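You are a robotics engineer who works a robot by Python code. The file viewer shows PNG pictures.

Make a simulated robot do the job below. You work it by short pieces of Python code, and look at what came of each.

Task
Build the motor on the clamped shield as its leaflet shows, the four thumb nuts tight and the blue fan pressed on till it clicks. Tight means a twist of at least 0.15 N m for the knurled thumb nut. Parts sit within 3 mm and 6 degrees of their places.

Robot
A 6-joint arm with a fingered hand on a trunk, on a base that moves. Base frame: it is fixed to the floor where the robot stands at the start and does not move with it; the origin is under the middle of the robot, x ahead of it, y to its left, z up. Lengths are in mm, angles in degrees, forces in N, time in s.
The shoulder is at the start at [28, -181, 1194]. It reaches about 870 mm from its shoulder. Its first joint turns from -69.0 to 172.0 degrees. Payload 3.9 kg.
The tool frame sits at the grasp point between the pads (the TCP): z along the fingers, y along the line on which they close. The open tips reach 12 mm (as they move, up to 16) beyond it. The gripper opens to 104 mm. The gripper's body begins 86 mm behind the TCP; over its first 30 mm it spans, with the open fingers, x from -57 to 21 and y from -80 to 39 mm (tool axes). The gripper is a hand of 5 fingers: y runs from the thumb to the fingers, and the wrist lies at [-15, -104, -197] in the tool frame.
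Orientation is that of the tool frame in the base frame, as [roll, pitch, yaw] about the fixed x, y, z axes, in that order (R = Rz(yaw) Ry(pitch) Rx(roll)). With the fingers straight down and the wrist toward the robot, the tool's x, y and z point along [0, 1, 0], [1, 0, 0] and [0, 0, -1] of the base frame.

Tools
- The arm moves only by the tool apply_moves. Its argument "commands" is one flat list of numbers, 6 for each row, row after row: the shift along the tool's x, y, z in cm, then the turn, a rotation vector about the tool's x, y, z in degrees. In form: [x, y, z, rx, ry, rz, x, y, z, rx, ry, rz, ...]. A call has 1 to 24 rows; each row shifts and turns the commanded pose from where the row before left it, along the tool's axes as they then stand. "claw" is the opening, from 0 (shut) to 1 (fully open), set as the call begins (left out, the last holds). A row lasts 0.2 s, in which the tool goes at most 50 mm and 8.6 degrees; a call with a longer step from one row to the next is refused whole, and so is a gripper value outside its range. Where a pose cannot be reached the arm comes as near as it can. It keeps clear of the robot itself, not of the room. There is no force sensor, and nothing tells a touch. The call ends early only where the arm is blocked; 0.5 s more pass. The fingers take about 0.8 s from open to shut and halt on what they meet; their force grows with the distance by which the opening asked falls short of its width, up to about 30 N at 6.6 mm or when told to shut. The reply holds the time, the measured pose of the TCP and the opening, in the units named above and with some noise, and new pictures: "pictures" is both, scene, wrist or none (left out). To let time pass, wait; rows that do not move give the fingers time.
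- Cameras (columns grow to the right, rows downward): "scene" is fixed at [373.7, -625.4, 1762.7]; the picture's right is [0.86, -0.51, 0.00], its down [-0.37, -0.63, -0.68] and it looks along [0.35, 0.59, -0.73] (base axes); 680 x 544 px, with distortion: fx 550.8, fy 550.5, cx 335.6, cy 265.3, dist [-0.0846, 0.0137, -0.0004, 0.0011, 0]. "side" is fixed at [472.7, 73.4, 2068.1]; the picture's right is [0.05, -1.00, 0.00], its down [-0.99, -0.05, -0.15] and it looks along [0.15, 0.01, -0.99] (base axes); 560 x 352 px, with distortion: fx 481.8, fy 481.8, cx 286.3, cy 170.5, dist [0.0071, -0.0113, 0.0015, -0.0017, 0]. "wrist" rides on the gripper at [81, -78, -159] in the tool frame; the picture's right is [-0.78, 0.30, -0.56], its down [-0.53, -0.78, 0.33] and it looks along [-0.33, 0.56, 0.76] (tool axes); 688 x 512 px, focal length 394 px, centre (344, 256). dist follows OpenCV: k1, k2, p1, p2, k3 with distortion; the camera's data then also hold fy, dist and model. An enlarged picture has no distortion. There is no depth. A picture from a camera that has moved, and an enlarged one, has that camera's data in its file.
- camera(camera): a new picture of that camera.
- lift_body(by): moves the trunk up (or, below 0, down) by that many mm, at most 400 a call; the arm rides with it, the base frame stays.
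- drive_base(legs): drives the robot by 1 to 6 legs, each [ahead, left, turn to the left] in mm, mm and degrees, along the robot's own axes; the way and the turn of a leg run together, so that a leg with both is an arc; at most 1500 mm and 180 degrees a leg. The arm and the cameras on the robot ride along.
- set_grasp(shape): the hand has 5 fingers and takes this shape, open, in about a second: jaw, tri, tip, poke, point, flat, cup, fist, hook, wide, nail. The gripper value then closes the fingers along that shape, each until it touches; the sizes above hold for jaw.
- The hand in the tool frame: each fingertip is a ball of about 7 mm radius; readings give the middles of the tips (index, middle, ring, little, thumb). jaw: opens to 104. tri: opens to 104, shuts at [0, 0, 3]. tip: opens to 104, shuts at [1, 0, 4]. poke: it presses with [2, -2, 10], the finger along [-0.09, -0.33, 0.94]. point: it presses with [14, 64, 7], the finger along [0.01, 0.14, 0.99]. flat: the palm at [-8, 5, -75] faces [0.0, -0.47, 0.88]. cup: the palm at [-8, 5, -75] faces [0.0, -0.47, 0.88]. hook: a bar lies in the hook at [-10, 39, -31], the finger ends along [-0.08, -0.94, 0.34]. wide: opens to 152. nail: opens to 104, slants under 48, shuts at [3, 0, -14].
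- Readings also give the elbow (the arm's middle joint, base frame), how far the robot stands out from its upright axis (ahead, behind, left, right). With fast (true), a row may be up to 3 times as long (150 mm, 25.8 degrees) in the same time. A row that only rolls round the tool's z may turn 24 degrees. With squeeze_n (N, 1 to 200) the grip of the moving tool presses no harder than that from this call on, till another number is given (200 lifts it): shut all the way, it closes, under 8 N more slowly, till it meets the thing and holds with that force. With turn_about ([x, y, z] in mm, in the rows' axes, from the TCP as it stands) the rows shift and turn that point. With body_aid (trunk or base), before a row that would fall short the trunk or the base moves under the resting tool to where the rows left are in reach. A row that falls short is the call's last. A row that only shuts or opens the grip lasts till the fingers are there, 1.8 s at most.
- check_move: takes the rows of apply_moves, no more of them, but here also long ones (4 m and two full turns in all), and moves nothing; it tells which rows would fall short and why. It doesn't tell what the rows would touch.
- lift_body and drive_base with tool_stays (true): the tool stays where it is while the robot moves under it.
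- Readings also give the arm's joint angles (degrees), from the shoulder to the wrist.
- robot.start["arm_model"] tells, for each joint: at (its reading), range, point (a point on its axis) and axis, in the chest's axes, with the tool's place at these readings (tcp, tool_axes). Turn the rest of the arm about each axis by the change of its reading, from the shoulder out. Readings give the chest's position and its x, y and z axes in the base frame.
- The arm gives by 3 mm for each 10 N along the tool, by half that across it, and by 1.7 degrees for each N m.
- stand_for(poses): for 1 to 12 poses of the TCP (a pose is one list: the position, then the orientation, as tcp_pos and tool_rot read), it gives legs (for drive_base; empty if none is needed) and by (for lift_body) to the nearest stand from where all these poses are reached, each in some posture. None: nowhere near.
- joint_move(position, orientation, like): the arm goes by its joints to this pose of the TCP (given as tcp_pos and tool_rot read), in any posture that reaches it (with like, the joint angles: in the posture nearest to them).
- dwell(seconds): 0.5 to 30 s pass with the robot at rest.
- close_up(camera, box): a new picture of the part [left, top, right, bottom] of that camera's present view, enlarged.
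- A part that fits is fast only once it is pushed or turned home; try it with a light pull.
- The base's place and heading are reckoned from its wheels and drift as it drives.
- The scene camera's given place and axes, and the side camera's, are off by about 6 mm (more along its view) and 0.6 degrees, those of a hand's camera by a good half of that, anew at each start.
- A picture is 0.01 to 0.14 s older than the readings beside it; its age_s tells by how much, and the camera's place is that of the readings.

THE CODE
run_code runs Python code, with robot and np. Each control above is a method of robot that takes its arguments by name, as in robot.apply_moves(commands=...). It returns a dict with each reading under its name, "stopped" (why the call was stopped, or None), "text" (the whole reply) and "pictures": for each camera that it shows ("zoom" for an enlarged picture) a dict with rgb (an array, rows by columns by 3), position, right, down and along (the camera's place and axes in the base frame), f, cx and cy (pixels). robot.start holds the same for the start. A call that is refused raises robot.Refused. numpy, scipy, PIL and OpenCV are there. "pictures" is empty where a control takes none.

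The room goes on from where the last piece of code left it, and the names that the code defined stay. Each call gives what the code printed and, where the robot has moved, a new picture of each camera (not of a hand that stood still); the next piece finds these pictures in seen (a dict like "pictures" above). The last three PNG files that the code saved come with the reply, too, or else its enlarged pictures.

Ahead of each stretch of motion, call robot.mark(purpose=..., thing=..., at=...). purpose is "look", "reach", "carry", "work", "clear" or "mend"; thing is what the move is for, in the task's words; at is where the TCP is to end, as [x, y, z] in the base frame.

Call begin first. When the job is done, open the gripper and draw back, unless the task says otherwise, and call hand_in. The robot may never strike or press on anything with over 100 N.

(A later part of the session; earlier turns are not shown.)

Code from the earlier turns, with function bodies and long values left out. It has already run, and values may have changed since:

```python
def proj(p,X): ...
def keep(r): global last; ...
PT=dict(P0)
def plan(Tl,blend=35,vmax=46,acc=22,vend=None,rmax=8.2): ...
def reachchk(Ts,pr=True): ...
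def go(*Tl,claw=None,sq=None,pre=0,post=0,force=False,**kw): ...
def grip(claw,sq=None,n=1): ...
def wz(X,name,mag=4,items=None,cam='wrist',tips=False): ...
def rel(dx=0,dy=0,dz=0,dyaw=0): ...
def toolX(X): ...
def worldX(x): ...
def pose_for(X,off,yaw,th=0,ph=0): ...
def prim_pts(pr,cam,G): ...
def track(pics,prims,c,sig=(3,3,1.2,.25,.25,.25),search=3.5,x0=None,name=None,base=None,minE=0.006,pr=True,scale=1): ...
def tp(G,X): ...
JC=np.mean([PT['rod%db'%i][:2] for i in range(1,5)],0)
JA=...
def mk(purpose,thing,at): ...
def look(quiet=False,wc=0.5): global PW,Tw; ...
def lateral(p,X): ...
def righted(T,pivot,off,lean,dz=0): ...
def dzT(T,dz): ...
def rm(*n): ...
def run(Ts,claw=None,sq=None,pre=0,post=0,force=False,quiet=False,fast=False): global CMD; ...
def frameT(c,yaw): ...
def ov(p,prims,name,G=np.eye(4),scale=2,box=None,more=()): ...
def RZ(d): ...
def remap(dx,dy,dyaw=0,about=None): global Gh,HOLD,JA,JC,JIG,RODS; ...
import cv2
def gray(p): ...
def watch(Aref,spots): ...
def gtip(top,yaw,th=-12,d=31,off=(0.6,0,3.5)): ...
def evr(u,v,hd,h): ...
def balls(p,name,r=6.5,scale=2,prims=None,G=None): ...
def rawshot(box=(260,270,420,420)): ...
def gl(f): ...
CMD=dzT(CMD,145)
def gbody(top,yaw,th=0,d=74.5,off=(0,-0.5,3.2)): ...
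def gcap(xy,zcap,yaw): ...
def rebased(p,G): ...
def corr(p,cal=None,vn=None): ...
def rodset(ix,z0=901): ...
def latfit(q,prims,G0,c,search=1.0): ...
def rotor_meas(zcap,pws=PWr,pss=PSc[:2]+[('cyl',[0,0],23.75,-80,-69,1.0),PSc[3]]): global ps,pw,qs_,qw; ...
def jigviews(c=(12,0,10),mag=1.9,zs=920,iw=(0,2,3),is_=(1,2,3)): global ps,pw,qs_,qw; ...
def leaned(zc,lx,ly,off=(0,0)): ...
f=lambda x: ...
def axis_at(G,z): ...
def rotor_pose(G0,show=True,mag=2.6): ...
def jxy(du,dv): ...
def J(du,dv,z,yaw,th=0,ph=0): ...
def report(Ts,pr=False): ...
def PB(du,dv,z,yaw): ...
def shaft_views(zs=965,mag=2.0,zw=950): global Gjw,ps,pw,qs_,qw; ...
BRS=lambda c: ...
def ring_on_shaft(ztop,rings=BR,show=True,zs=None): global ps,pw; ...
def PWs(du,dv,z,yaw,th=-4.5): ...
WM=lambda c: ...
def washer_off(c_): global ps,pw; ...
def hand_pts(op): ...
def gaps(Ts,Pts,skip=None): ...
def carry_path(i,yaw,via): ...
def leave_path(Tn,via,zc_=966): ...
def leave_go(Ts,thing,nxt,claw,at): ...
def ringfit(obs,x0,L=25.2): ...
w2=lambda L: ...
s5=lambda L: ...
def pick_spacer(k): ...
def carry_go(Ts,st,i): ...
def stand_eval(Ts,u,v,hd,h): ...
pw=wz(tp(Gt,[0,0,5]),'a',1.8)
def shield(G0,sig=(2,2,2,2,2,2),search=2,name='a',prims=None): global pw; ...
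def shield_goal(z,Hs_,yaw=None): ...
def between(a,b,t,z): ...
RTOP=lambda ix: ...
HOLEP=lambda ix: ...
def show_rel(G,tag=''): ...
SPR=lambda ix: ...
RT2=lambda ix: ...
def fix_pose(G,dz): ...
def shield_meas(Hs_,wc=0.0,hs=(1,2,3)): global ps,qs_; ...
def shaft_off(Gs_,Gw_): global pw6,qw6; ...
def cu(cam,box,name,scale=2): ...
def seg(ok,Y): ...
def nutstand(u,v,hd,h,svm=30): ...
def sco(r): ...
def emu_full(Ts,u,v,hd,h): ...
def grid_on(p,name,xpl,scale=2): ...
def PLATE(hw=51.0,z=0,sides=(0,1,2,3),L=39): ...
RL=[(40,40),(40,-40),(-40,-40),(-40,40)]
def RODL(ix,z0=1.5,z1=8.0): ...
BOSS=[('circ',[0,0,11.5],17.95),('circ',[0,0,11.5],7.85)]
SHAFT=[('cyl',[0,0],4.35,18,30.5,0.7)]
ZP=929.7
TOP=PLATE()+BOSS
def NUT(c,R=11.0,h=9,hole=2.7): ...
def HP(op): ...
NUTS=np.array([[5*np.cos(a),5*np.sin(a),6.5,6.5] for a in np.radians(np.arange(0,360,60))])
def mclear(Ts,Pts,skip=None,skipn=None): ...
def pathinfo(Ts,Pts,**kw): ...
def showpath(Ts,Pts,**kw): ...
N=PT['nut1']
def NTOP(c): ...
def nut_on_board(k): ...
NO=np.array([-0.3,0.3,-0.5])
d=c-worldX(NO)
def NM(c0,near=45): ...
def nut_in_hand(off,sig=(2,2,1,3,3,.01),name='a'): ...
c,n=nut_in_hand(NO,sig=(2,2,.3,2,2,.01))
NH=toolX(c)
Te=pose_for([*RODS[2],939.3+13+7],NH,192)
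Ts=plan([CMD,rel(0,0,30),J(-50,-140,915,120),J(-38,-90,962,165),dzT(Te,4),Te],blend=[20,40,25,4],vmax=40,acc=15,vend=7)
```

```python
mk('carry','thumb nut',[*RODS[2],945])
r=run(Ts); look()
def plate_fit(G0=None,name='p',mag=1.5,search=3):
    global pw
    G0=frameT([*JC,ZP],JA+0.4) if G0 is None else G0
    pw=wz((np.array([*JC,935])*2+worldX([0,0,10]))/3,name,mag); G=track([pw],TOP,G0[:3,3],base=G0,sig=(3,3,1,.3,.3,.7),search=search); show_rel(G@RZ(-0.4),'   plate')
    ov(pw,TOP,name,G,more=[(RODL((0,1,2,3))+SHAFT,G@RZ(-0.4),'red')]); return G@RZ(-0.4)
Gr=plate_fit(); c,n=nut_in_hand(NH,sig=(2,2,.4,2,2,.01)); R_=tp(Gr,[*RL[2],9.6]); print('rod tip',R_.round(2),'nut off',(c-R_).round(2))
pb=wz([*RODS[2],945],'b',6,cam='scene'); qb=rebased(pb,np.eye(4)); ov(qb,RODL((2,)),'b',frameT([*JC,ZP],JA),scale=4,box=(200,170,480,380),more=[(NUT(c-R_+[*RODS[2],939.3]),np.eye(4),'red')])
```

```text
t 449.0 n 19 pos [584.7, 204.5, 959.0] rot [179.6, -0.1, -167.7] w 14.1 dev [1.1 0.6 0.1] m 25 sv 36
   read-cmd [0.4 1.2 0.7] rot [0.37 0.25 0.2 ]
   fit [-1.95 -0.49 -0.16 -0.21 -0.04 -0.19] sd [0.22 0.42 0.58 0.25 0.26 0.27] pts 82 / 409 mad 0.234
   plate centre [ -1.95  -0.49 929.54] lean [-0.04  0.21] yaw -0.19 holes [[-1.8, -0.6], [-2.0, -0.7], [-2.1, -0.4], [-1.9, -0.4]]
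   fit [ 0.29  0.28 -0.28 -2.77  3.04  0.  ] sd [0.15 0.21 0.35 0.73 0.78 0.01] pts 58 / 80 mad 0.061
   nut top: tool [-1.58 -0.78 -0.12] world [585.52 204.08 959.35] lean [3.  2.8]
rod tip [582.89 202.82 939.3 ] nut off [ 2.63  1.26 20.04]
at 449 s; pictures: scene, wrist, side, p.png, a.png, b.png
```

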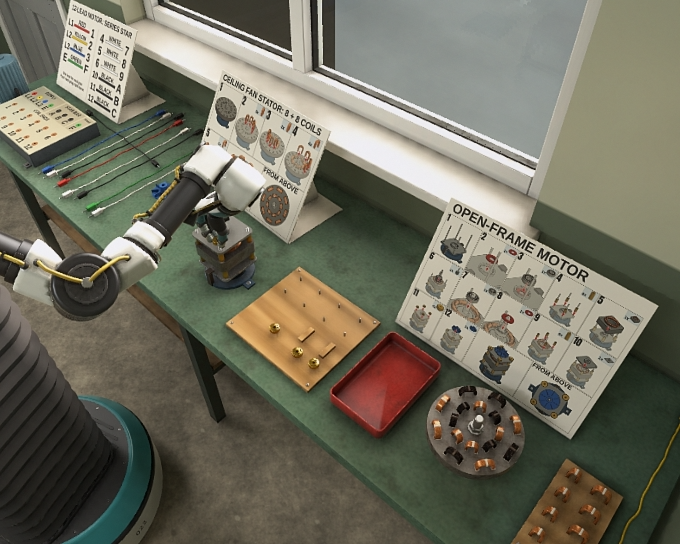

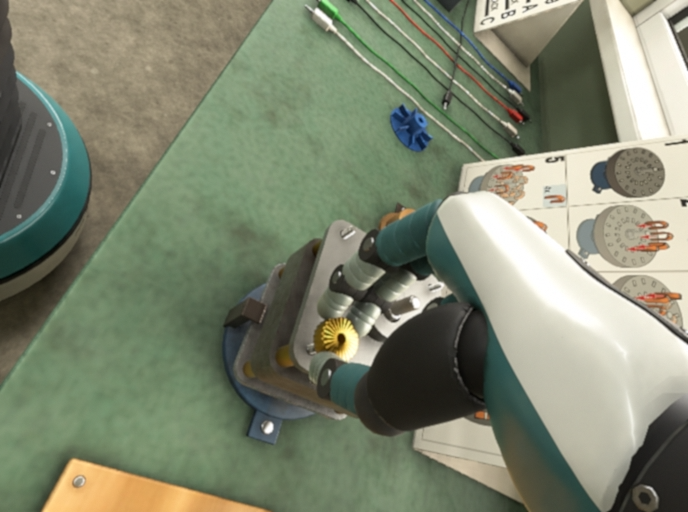

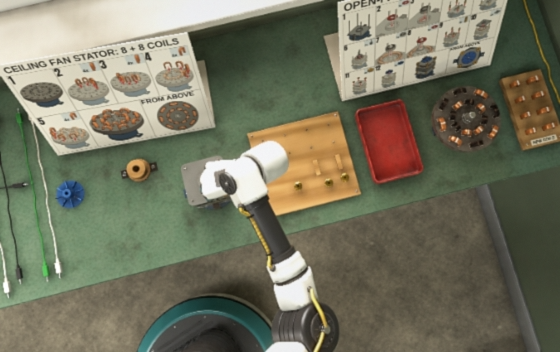

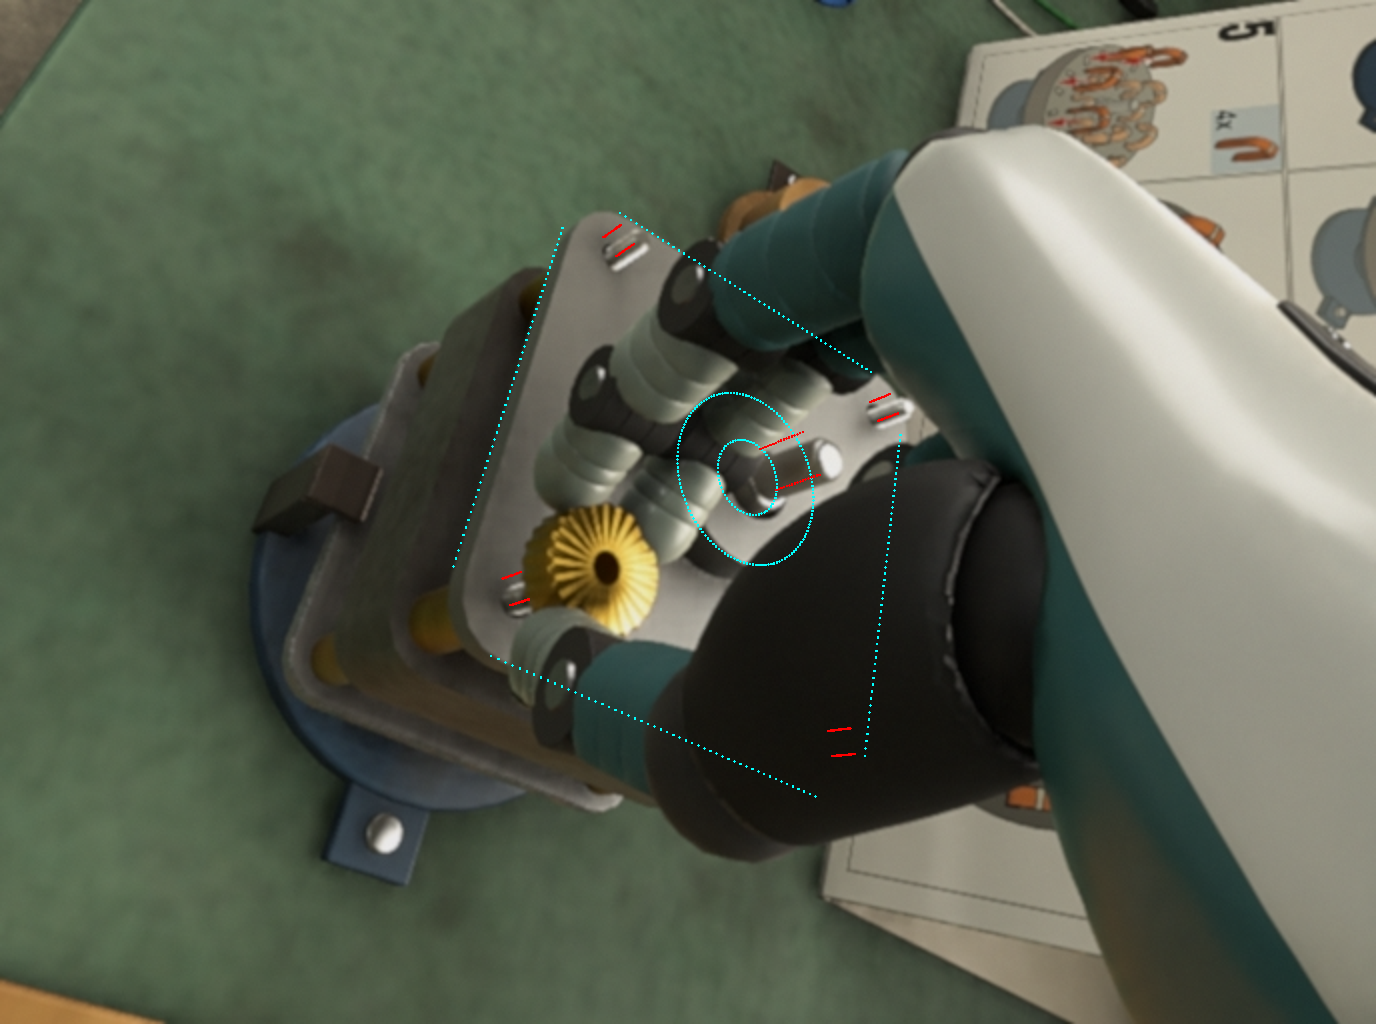

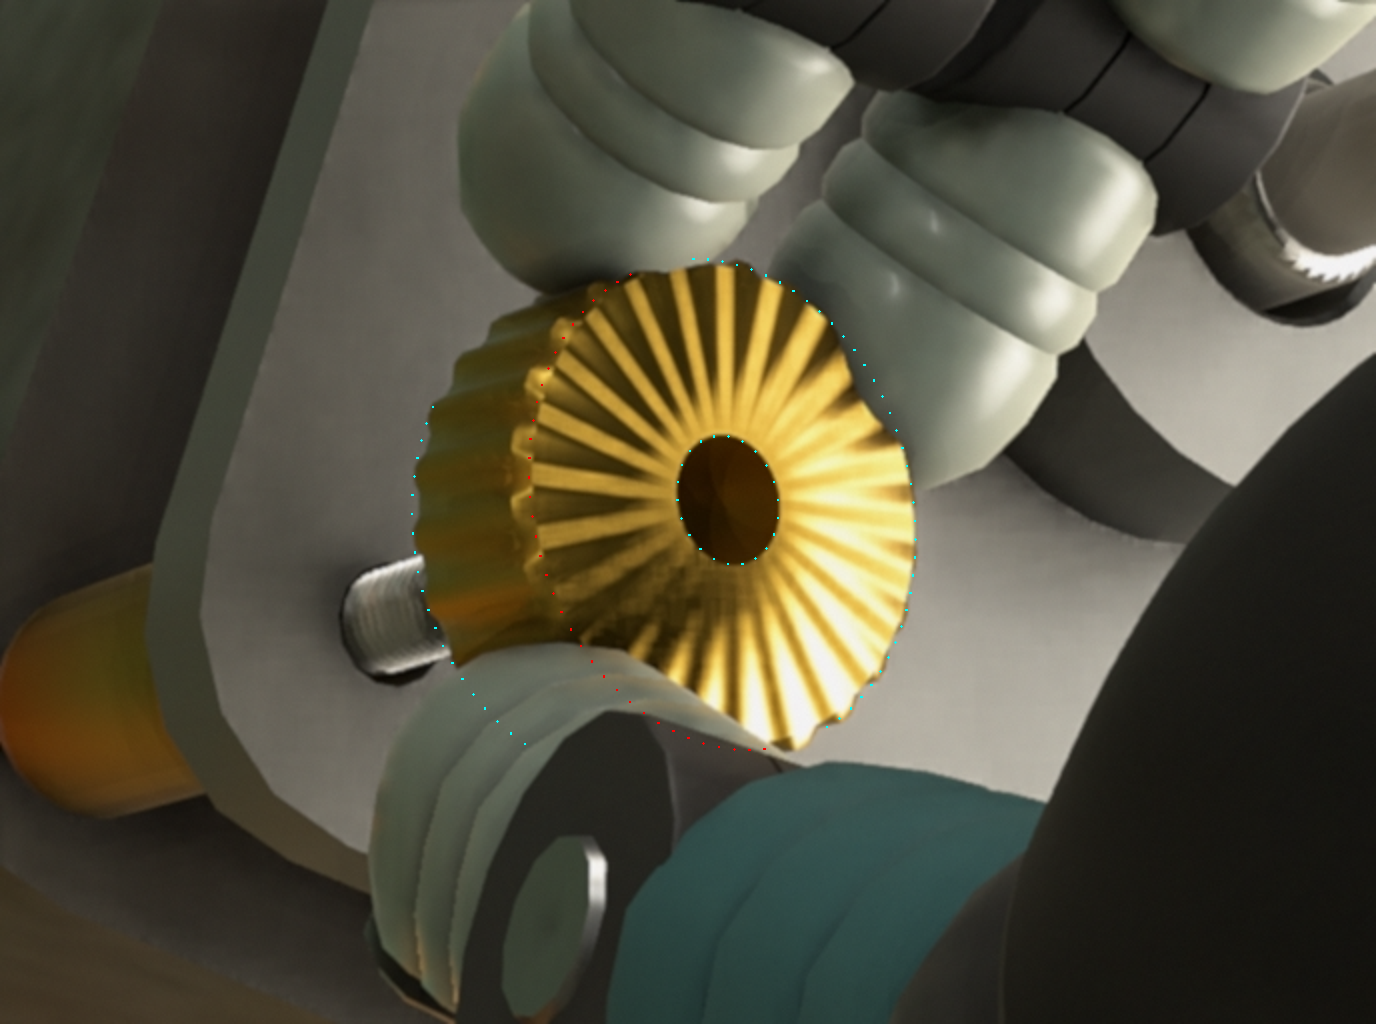

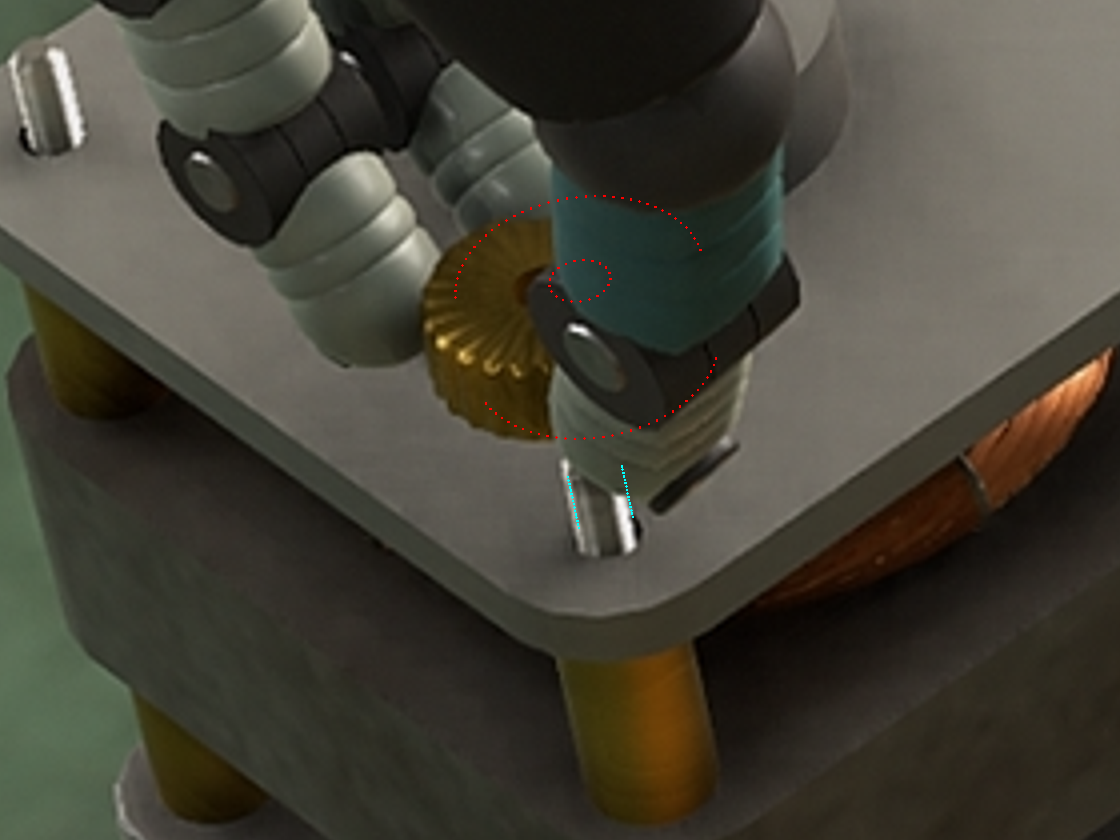

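```python
if '_prim_pts0' not in globals(): _prim_pts0=prim_pts
def prim_pts(pr,cam,G):
    if pr[0]=='pts': return pr[1]@G[:3,:3].T+G[:3,3],pr[2]@G[:3,:3].T
    return _prim_pts0(pr,cam,G)
HMASK=np.array([(440,193),(378,218),(356,238),(329,268),(313,303),(311,335),(312,350),(305,365),(311,398),(348,419),(383,441),(440,434),(484,414),(526,512),(688,512),(688,330),(490,186)],np.float32)
def vis(prims,G,p,mask=None):
    q=corr(p); L=[_prim_pts0(a,q['position'],G) for a in prims]; P=np.concatenate([l[0] for l in L]); Tn=np.concatenate([l[1] for l in L])
    uv=proj(corr(PW),P); ok=np.array([cv2.pointPolygonTest(HMASK if mask is None else mask,(float(a),float(b)),False)<0 for a,b in uv]); Gi=np.linalg.inv(G)
    return [('pts',P[ok]@Gi[:3,:3].T+Gi[:3,3],Tn[ok]@Gi[:3,:3].T)]
def plate_prims(G,p):
    o=tp(np.linalg.inv(G),corr(p)['position']); near=[i for i,n_ in enumerate([(1,0),(0,-1),(-1,0),(0,1)]) if o[:2]@n_>62]
    return PLATE()+PLATE(z=-6,sides=near)+BOSS
def plate_fit(G0=None,name='p',mag=1.6,search=1.5,sig=(2,2,.6,.25,.25,.4)):
    global pw
    G0=frameT([*JC,ZP],JA+0.4) if G0 is None else G0
    pw=wz((np.array([*JC,935])+worldX([0,0,10]))/2,name,mag); M=vis(plate_prims(G0,pw)+RODL((0,1,2,3),1.5,7),G0,pw)
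    G=track([pw],M,worldX([0,0,20]),base=G0,sig=sig,search=search); show_rel(G@RZ(-0.4),'   plate')
    ov(pw,M,name,G); return G@RZ(-0.4)
Gr=plate_fit(); R_=tp(Gr,[*RL[2],9.6]); print('rod tip',R_.round(2),'nut off',(c-R_).round(2))
def rod_foot(i,Gr,name='a'):
    F=tp(Gr,[*RL[i],0]); p=wz(F+[0,0,12],name,5.5); M=[('cyl',F,2.42,F[2]+0.8,F[2]+4,0.3),('arc',F,2.45,'n',50)]
    G=track([p],M,F,sig=(1,1,.05,.1,.1,.01),search=0.5); ov(p,M,name,G,more=[(vis(plate_prims(Gr,p),Gr@RZ(.4),p),Gr@RZ(.4),'yellow'),(NM(c),np.eye(4),'red')]); return tp(G,F)
F=rod_foot(2,Gr); print('foot',F.round(2),'nut off',(c-F).round(2),'wrist lateral',lateral(pw,F).round(2))
ov(qb,RODL((2,)),'b',frameT([*JC,ZP],JA),scale=4,box=(200,170,480,380),more=[(NUT(c-R_+[*RODS[2],939.3])+[('arc',c-R_+[*RODS[2],939.3],11,'n')],np.eye(4),'red')])
```

```text
fit [0.44 0.01 0.04 0.01 0.   0.11] sd [0.21 0.41 0.52 0.22 0.24 0.18] pts 117 / 146 mad 0.061
   plate centre [  0.35   0.06 929.75] lean [ 0.   -0.01] yaw 0.11 holes [[0.3, 0.1], [0.4, 0.2], [0.4, 0.0], [0.3, -0.0]]
rod tip [585.45 203.2  939.34] nut off [ 0.06  0.88 20.01]
   fit [-0.24 -0.4   0.   -0.   -0.   -0.  ] sd [0.08 0.09 0.05 0.1  0.1  0.01] pts 28 / 30 mad 0.118
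foot [585.22 202.8  929.74] nut off [ 0.3   1.28 29.61] wrist lateral [ 0.81 -0.58  0.  ]
at 449 s; pictures: p.png, a.png, b.png
```

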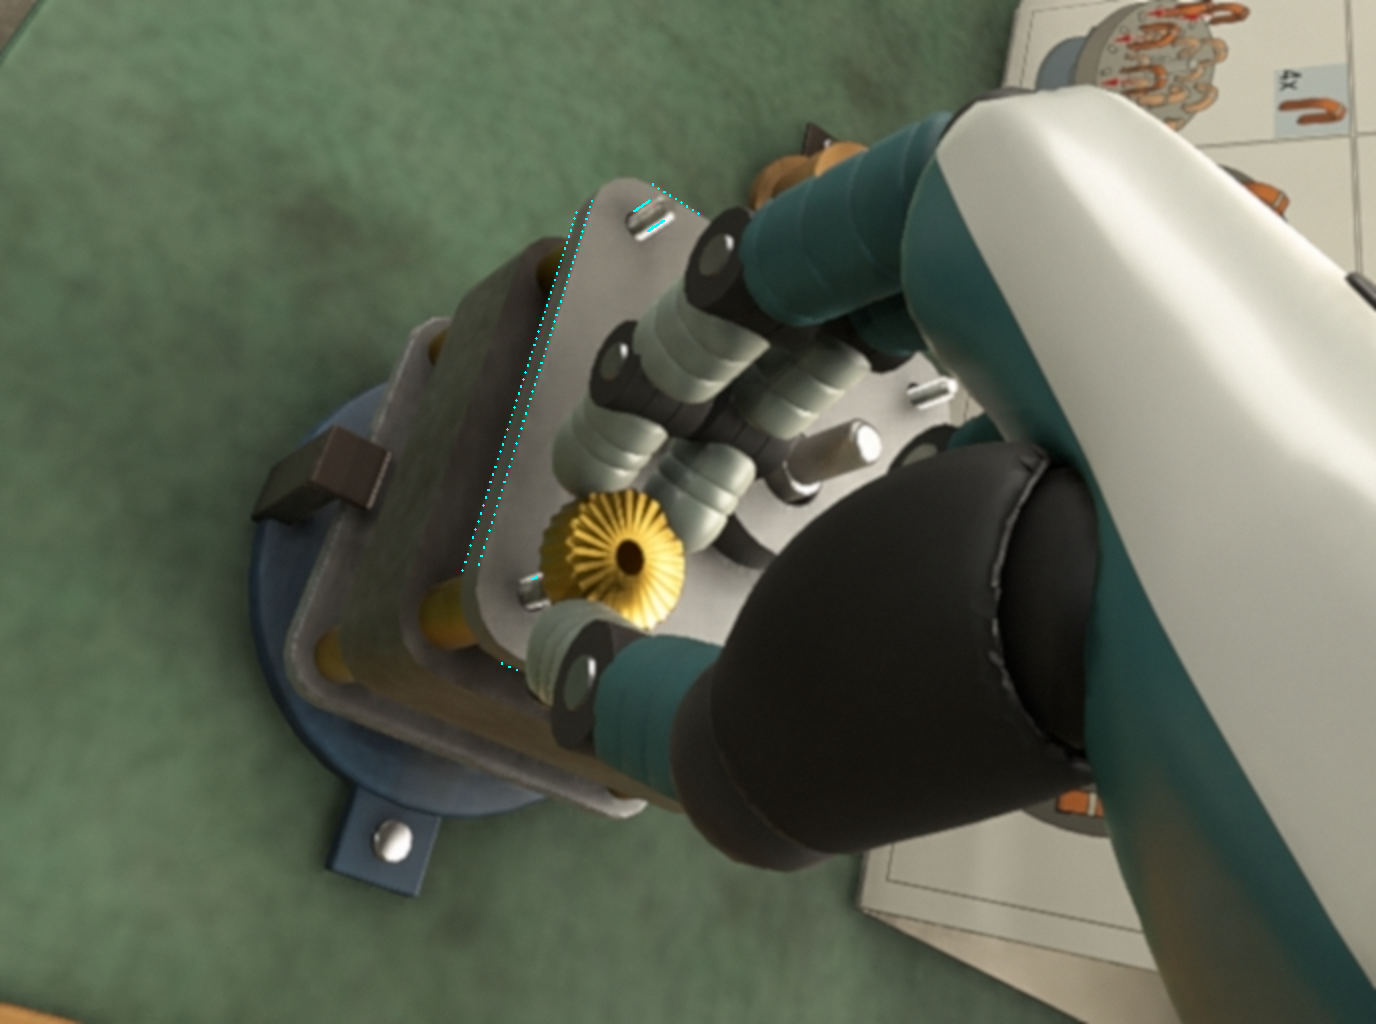

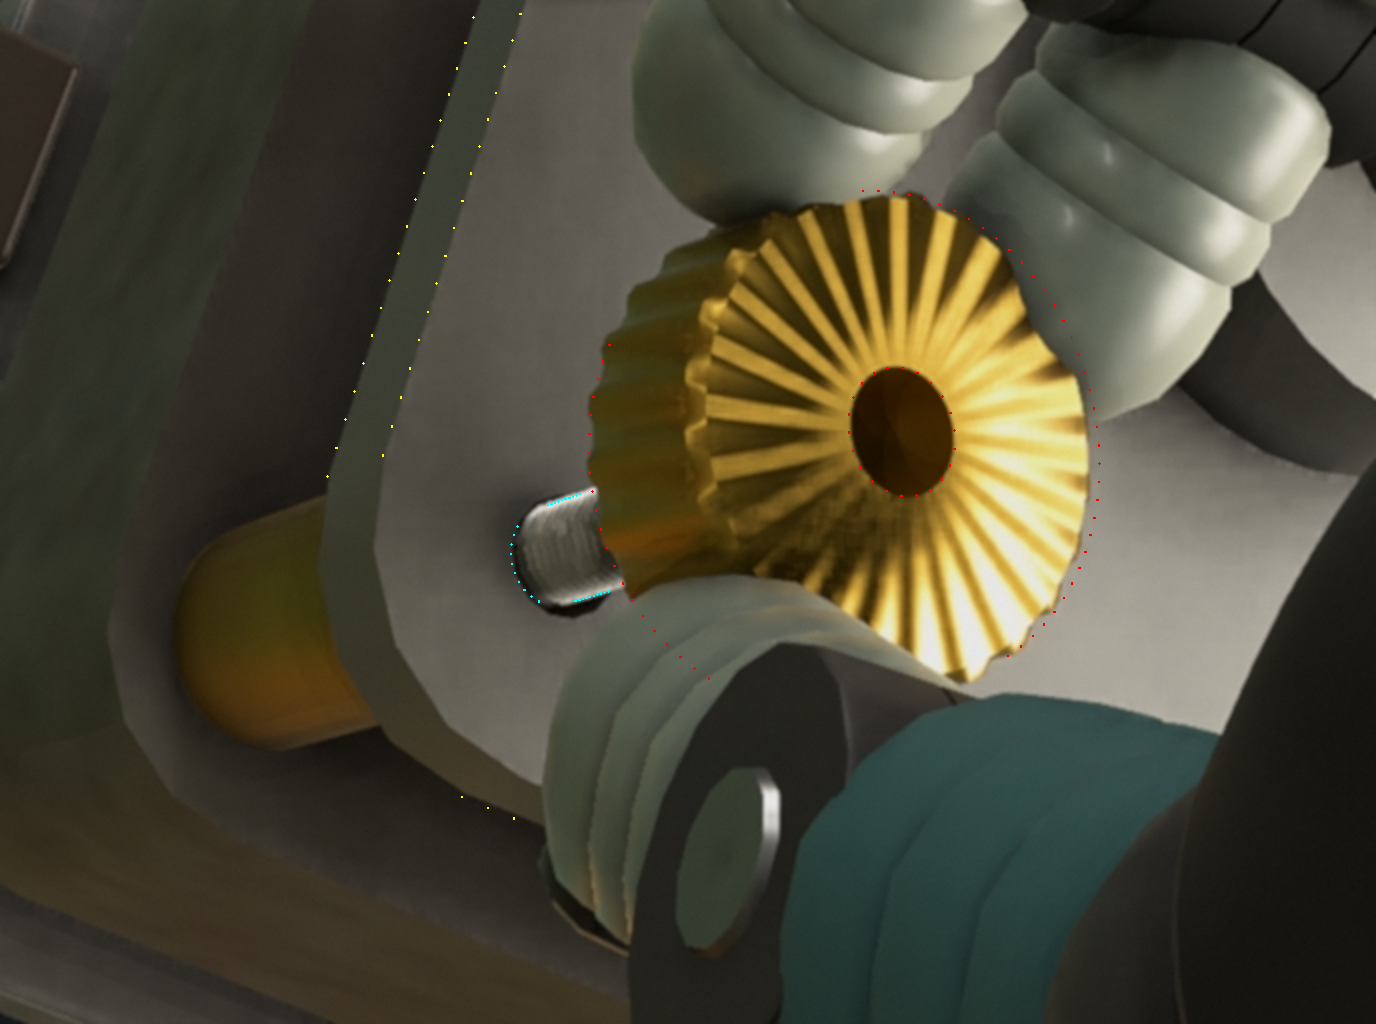

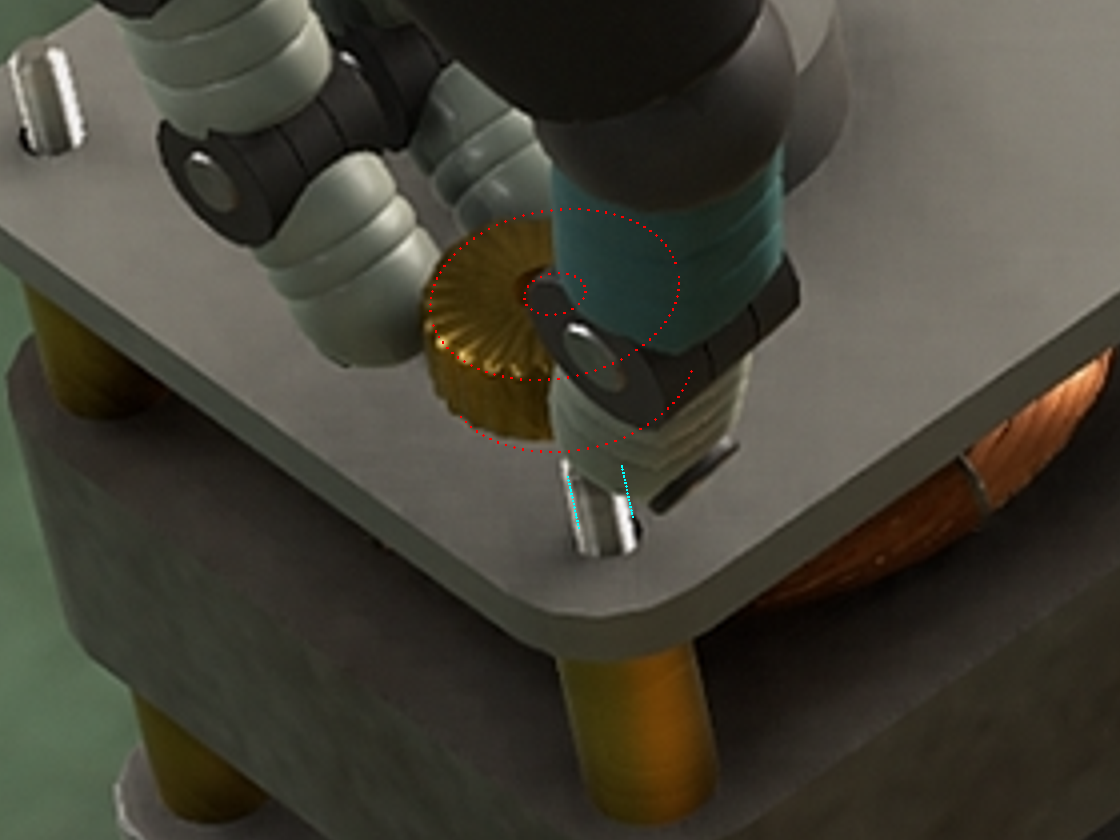

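```python
def nut_pose(i,Gr,c,qb,sarc=(100,255)):
    """the nut's top centre and normal against rod i (map frame), from the wrist and the scene picture"""
    Gm=Gr@np.linalg.inv(frameT([*JC,ZP],JA)); p=wz(c-[0,0,3],'a',5.5); qa=rebased(p,Gm); c0=tp(np.linalg.inv(Gm),c)
    MA=[('circ',c0,2.85),('arc',c0,10.7,'f',75),('arc',c0,10.75,'n',50),('arc',c0-[0,0,9],10.85,'n',40)]
    MB=[('circ',c0,10.8,sarc),('circ',c0-[0,0,9],10.9,(205,255))]
    GA=track([qa],MA,c0,sig=(2,2,1,5,5,.01),search=1); GB=track([qb],MB,c0,sig=(2,2,.5,5,5,.01),search=1,base=GA)
    for G in (GA,GB): print('    top',(tp(G,c0)-[*RODS[i],939.3]).round(2),'lean',np.degrees(G[:2,2]).round(1),'bottom',(tp(G,c0-[0,0,13])-[*RODS[i],939.3]).round(2))
    ov(qa,MA,'a',GA,more=[(MA,GB,'red')]); uv=proj(corr(qb),c0); ov(qb,MB+MA[:1],'b',GB,scale=8,box=(uv[0]-60,uv[1]-45,uv[0]+60,uv[1]+75),more=[(MB,GA,'red')]); return GA,GB,c0
GA,GB,c0=nut_pose(2,Gr,c,qb); rm('p')
```

```text
fit [ 0.17  0.23 -0.34 -1.67  3.58 -0.  ] sd [0.24 0.33 0.58 0.67 0.57 0.01] pts 69 / 98 mad 0.037
   fit [-0.79  1.34  0.07 -0.23 -7.36  0.  ] sd [0.27 0.63 0.48 2.08 3.12 0.01] pts 18 / 48 mad 0.255
    top [ 0.23  1.11 19.67] lean [3.6 1.7] bottom [-0.58  0.73  6.7 ]
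    top [-0.51  2.45 19.76] lean [-3.8  1.9] bottom [0.35 2.02 6.79]
at 449 s; pictures: a.png, b.png
```

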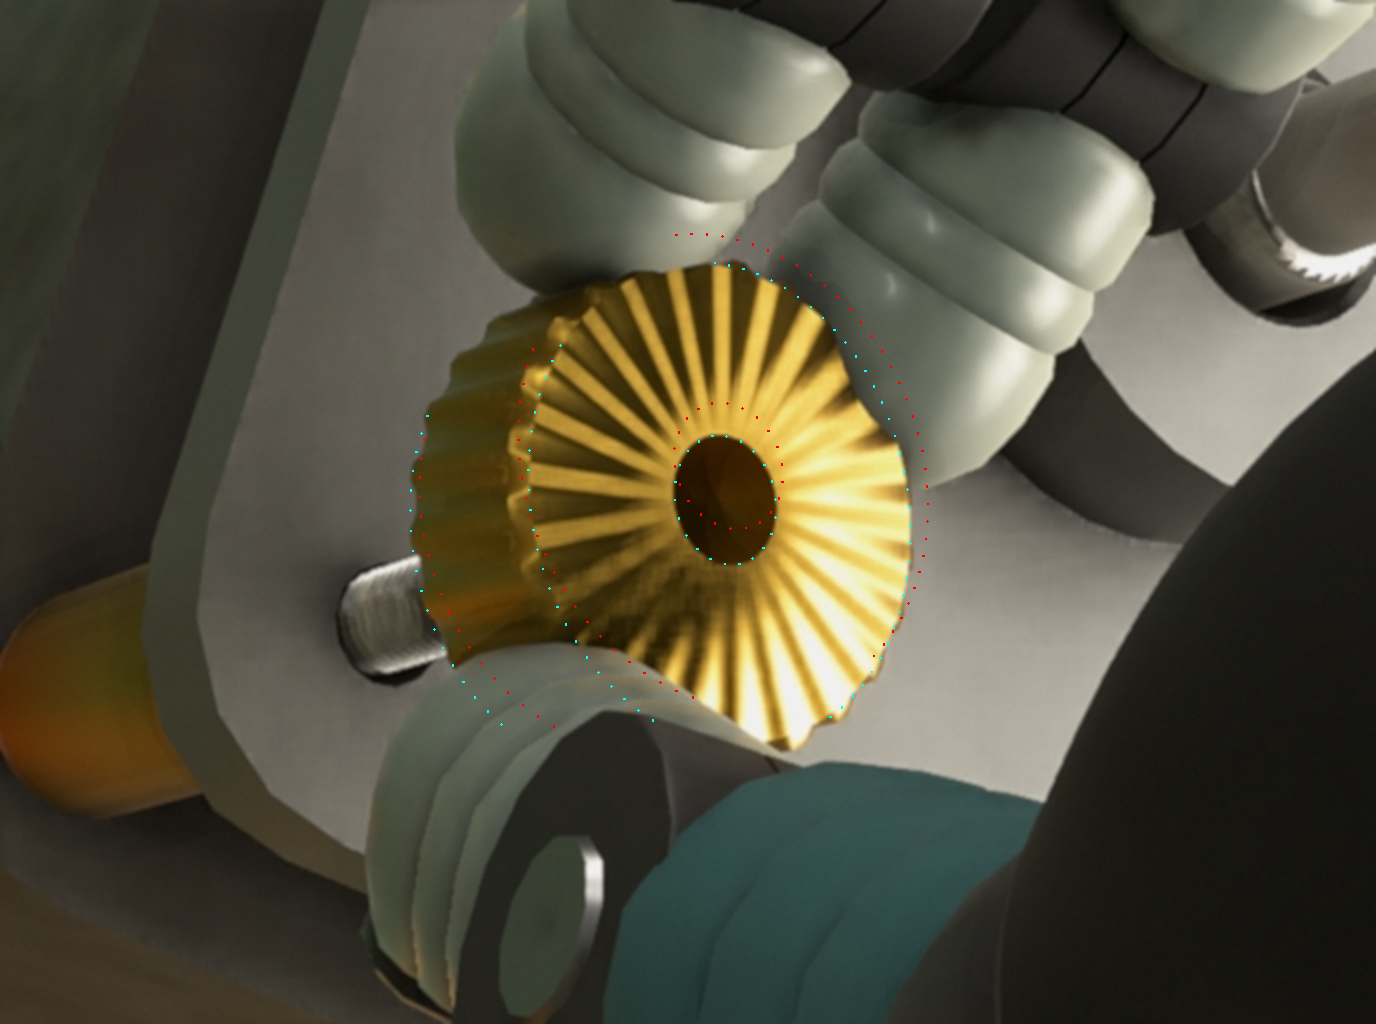

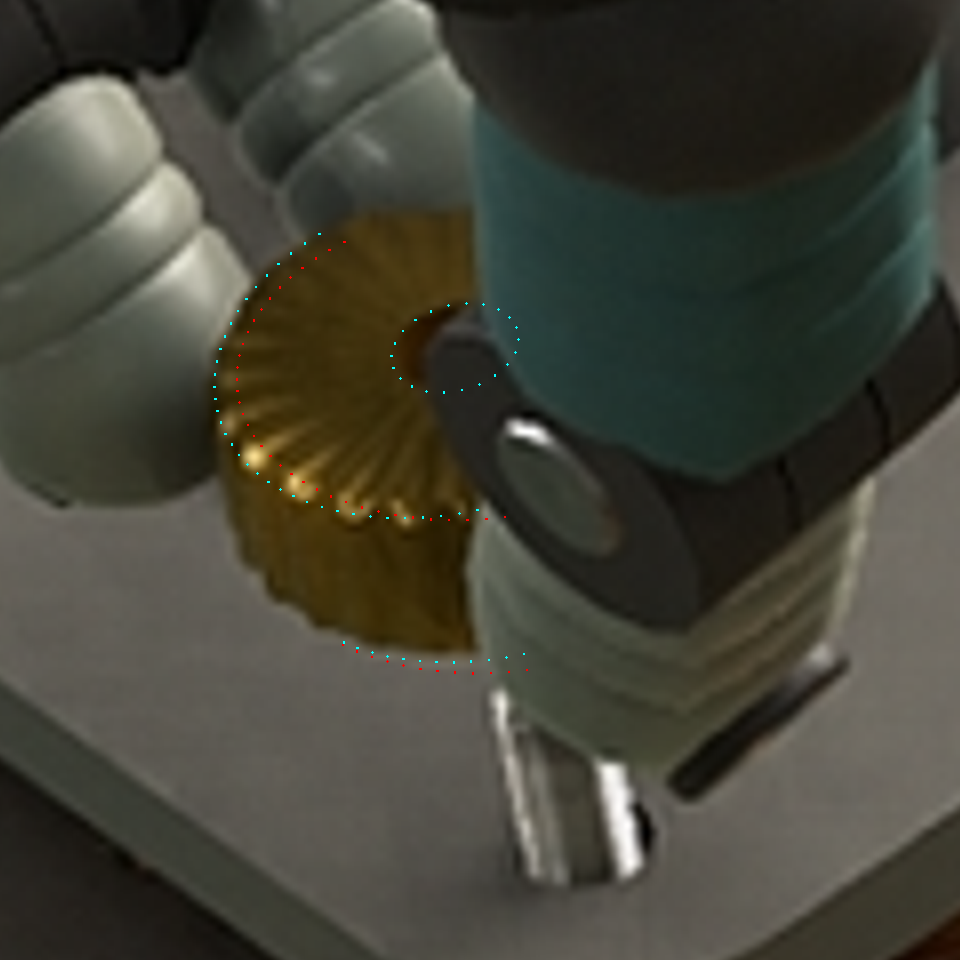

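```python
bot=c-13*np.array([np.radians(2),np.radians(3),1])
T1=righted(CMD,bot,[-0.4,0.5],np.radians([2,2.8]),-2.5)
r=run([T1,dzT(T1,-2.5),dzT(T1,-4.5),dzT(T1,-6.2),dzT(T1,-7.5)]); look(wc=0)
Gr=plate_fit(); c,n=nut_in_hand(toolX(c-[0,0,10]) if False else NH,sig=(2,2,.5,4,4,.01)); R_=tp(Gr,[*RL[2],9.6]); print('nut off',(c-R_).round(2)); rm('p')
def scene_nut(i,c,R_,name='b'):
    global qb
    pb=wz([*RODS[i],945],name,6,cam='scene'); qb=rebased(pb,np.eye(4)); c0=c-R_+[*RODS[i],939.3]; uv=proj(corr(qb),[*RODS[i],942])
    ov(qb,RODL((i,)),name,frameT([*JC,ZP],JA),scale=5,box=(uv[0]-110,uv[1]-90,uv[0]+110,uv[1]+70),more=[(NUT(c0,h=8.5)+[('arc',c0,11,'n')],np.eye(4),'red')])
scene_nut(2,c,R_)
```

```text
t 451.0 n 5 pos [582.7, 203.1, 949.5] rot [177.2, 2.6, -167.9] w 14.1 dev [-0.8  0.3  0.6] m 30 sv 59
   read-cmd [-0.5  0.3  0.4] rot [0.44 0.05 0.12]
   fit [ 0.27 -0.02 -0.07 -0.03 -0.01 -0.01] sd [0.23 0.67 0.57 0.23 0.25 0.21] pts 101 / 139 mad 0.07
   plate centre [  0.28  -0.02 929.61] lean [-0.01  0.03] yaw -0.01 holes [[0.3, -0.0], [0.3, -0.0], [0.3, -0.0], [0.3, -0.0]]
   fit [ 0.33  0.26 -0.23 -0.05 -2.61  0.  ] sd [0.19 0.26 0.4  0.89 0.92 0.01] pts 54 / 80 mad 0.075
   nut top: tool [-1.61 -0.81 -0.14] world [584.81 202.61 949.46] lean [-2.6  0.1]
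nut off [-0.47 -0.57 10.23]
at 451 s; pictures: scene, wrist, side, a.png, b.png
```

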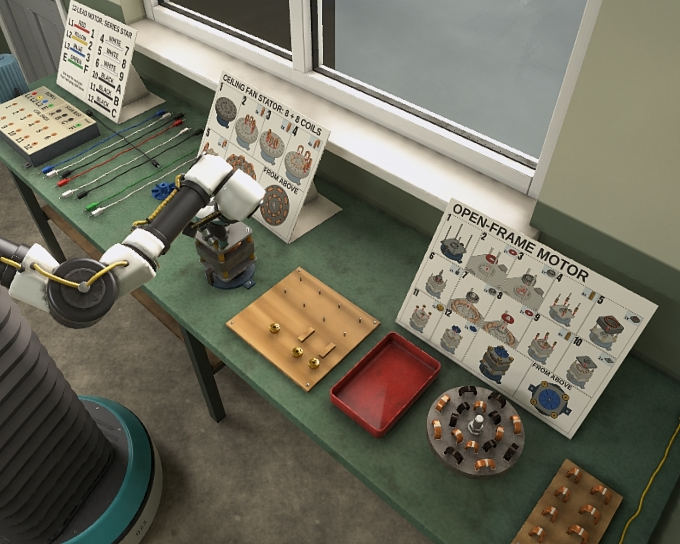

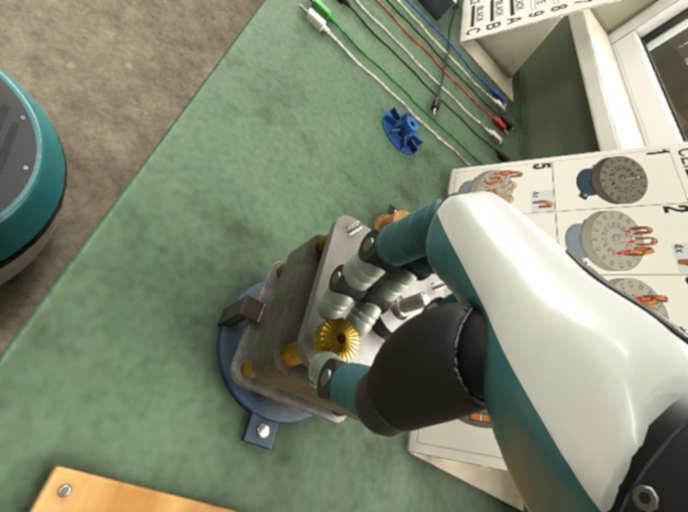

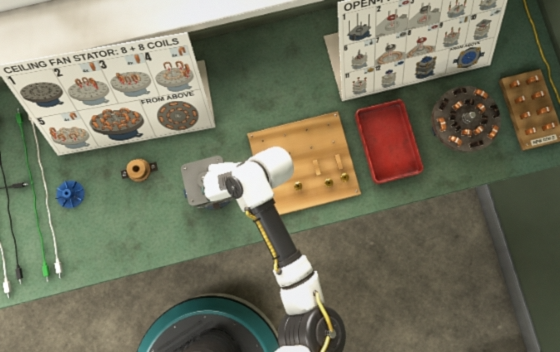

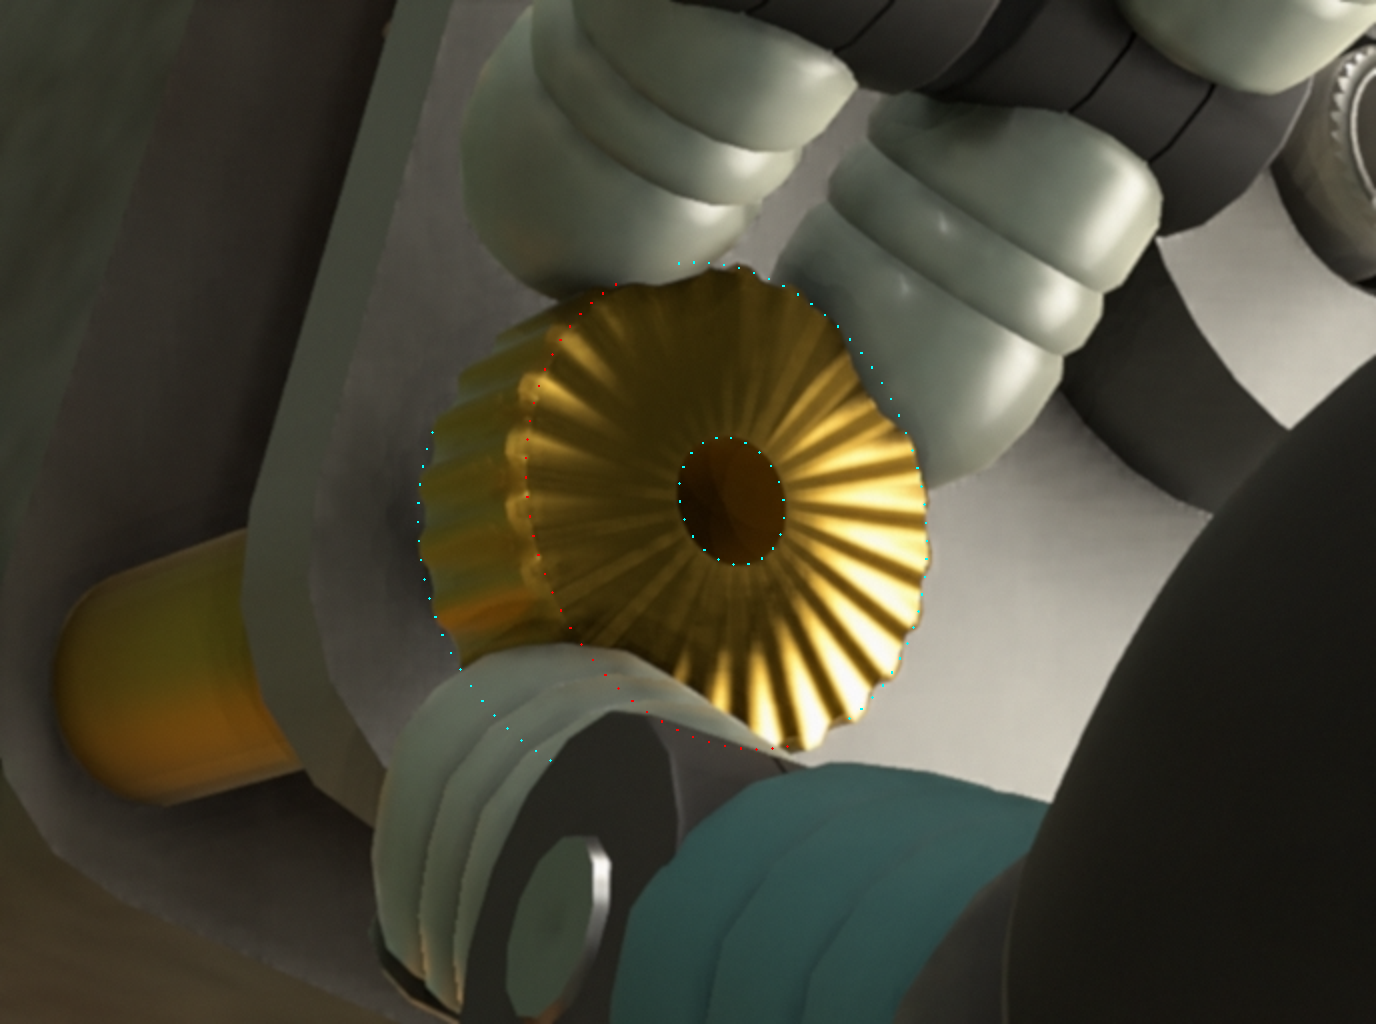

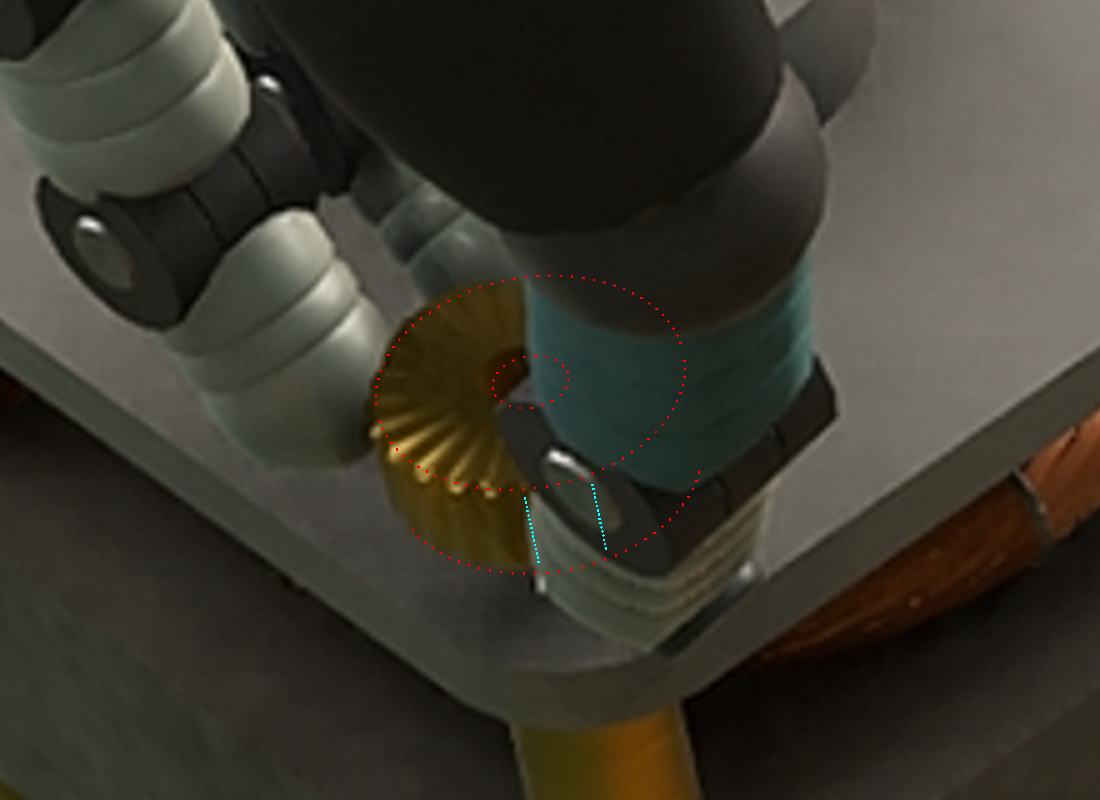

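```python
r=run([rel(0.2,0.2,-1.2),rel(0.3,0.3,-2.4)]); look(wc=0)
Gr=plate_fit(); c,n=nut_in_hand(NH,sig=(2,2,.5,4,4,.01)); R_=tp(Gr,[*RL[2],9.6]); print('nut off',(c-R_).round(2)); rm('p'); scene_nut(2,c,R_)
```

```text
t 451.6 n 2 pos [583.3, 203.7, 946.6] rot [177.2, 2.6, -167.9] w 14.1 dev [-0.5  0.6  0.1] m 30 sv 59
   read-cmd [-0.1  1.   0.5] rot [0.46 0.09 0.12]
   fit [ 0.8   0.77  0.03 -0.02  0.01 -0.01] sd [0.23 0.68 0.57 0.23 0.25 0.21] pts 101 / 137 mad 0.101
   plate centre [  0.81   0.76 929.71] lean [0.01 0.02] yaw -0.01 holes [[0.8, 0.8], [0.8, 0.8], [0.8, 0.8], [0.8, 0.8]]
   fit [ 0.35  0.28 -0.17  0.15 -3.05  0.  ] sd [0.2  0.26 0.4  0.92 0.96 0.01] pts 54 / 80 mad 0.094
   nut top: tool [-1.64 -0.79 -0.2 ] world [585.49 203.6  947.18] lean [-3.1 -0.1]
nut off [-0.32 -0.36  7.86]
at 452 s; pictures: scene, wrist, side, a.png, b.png
```

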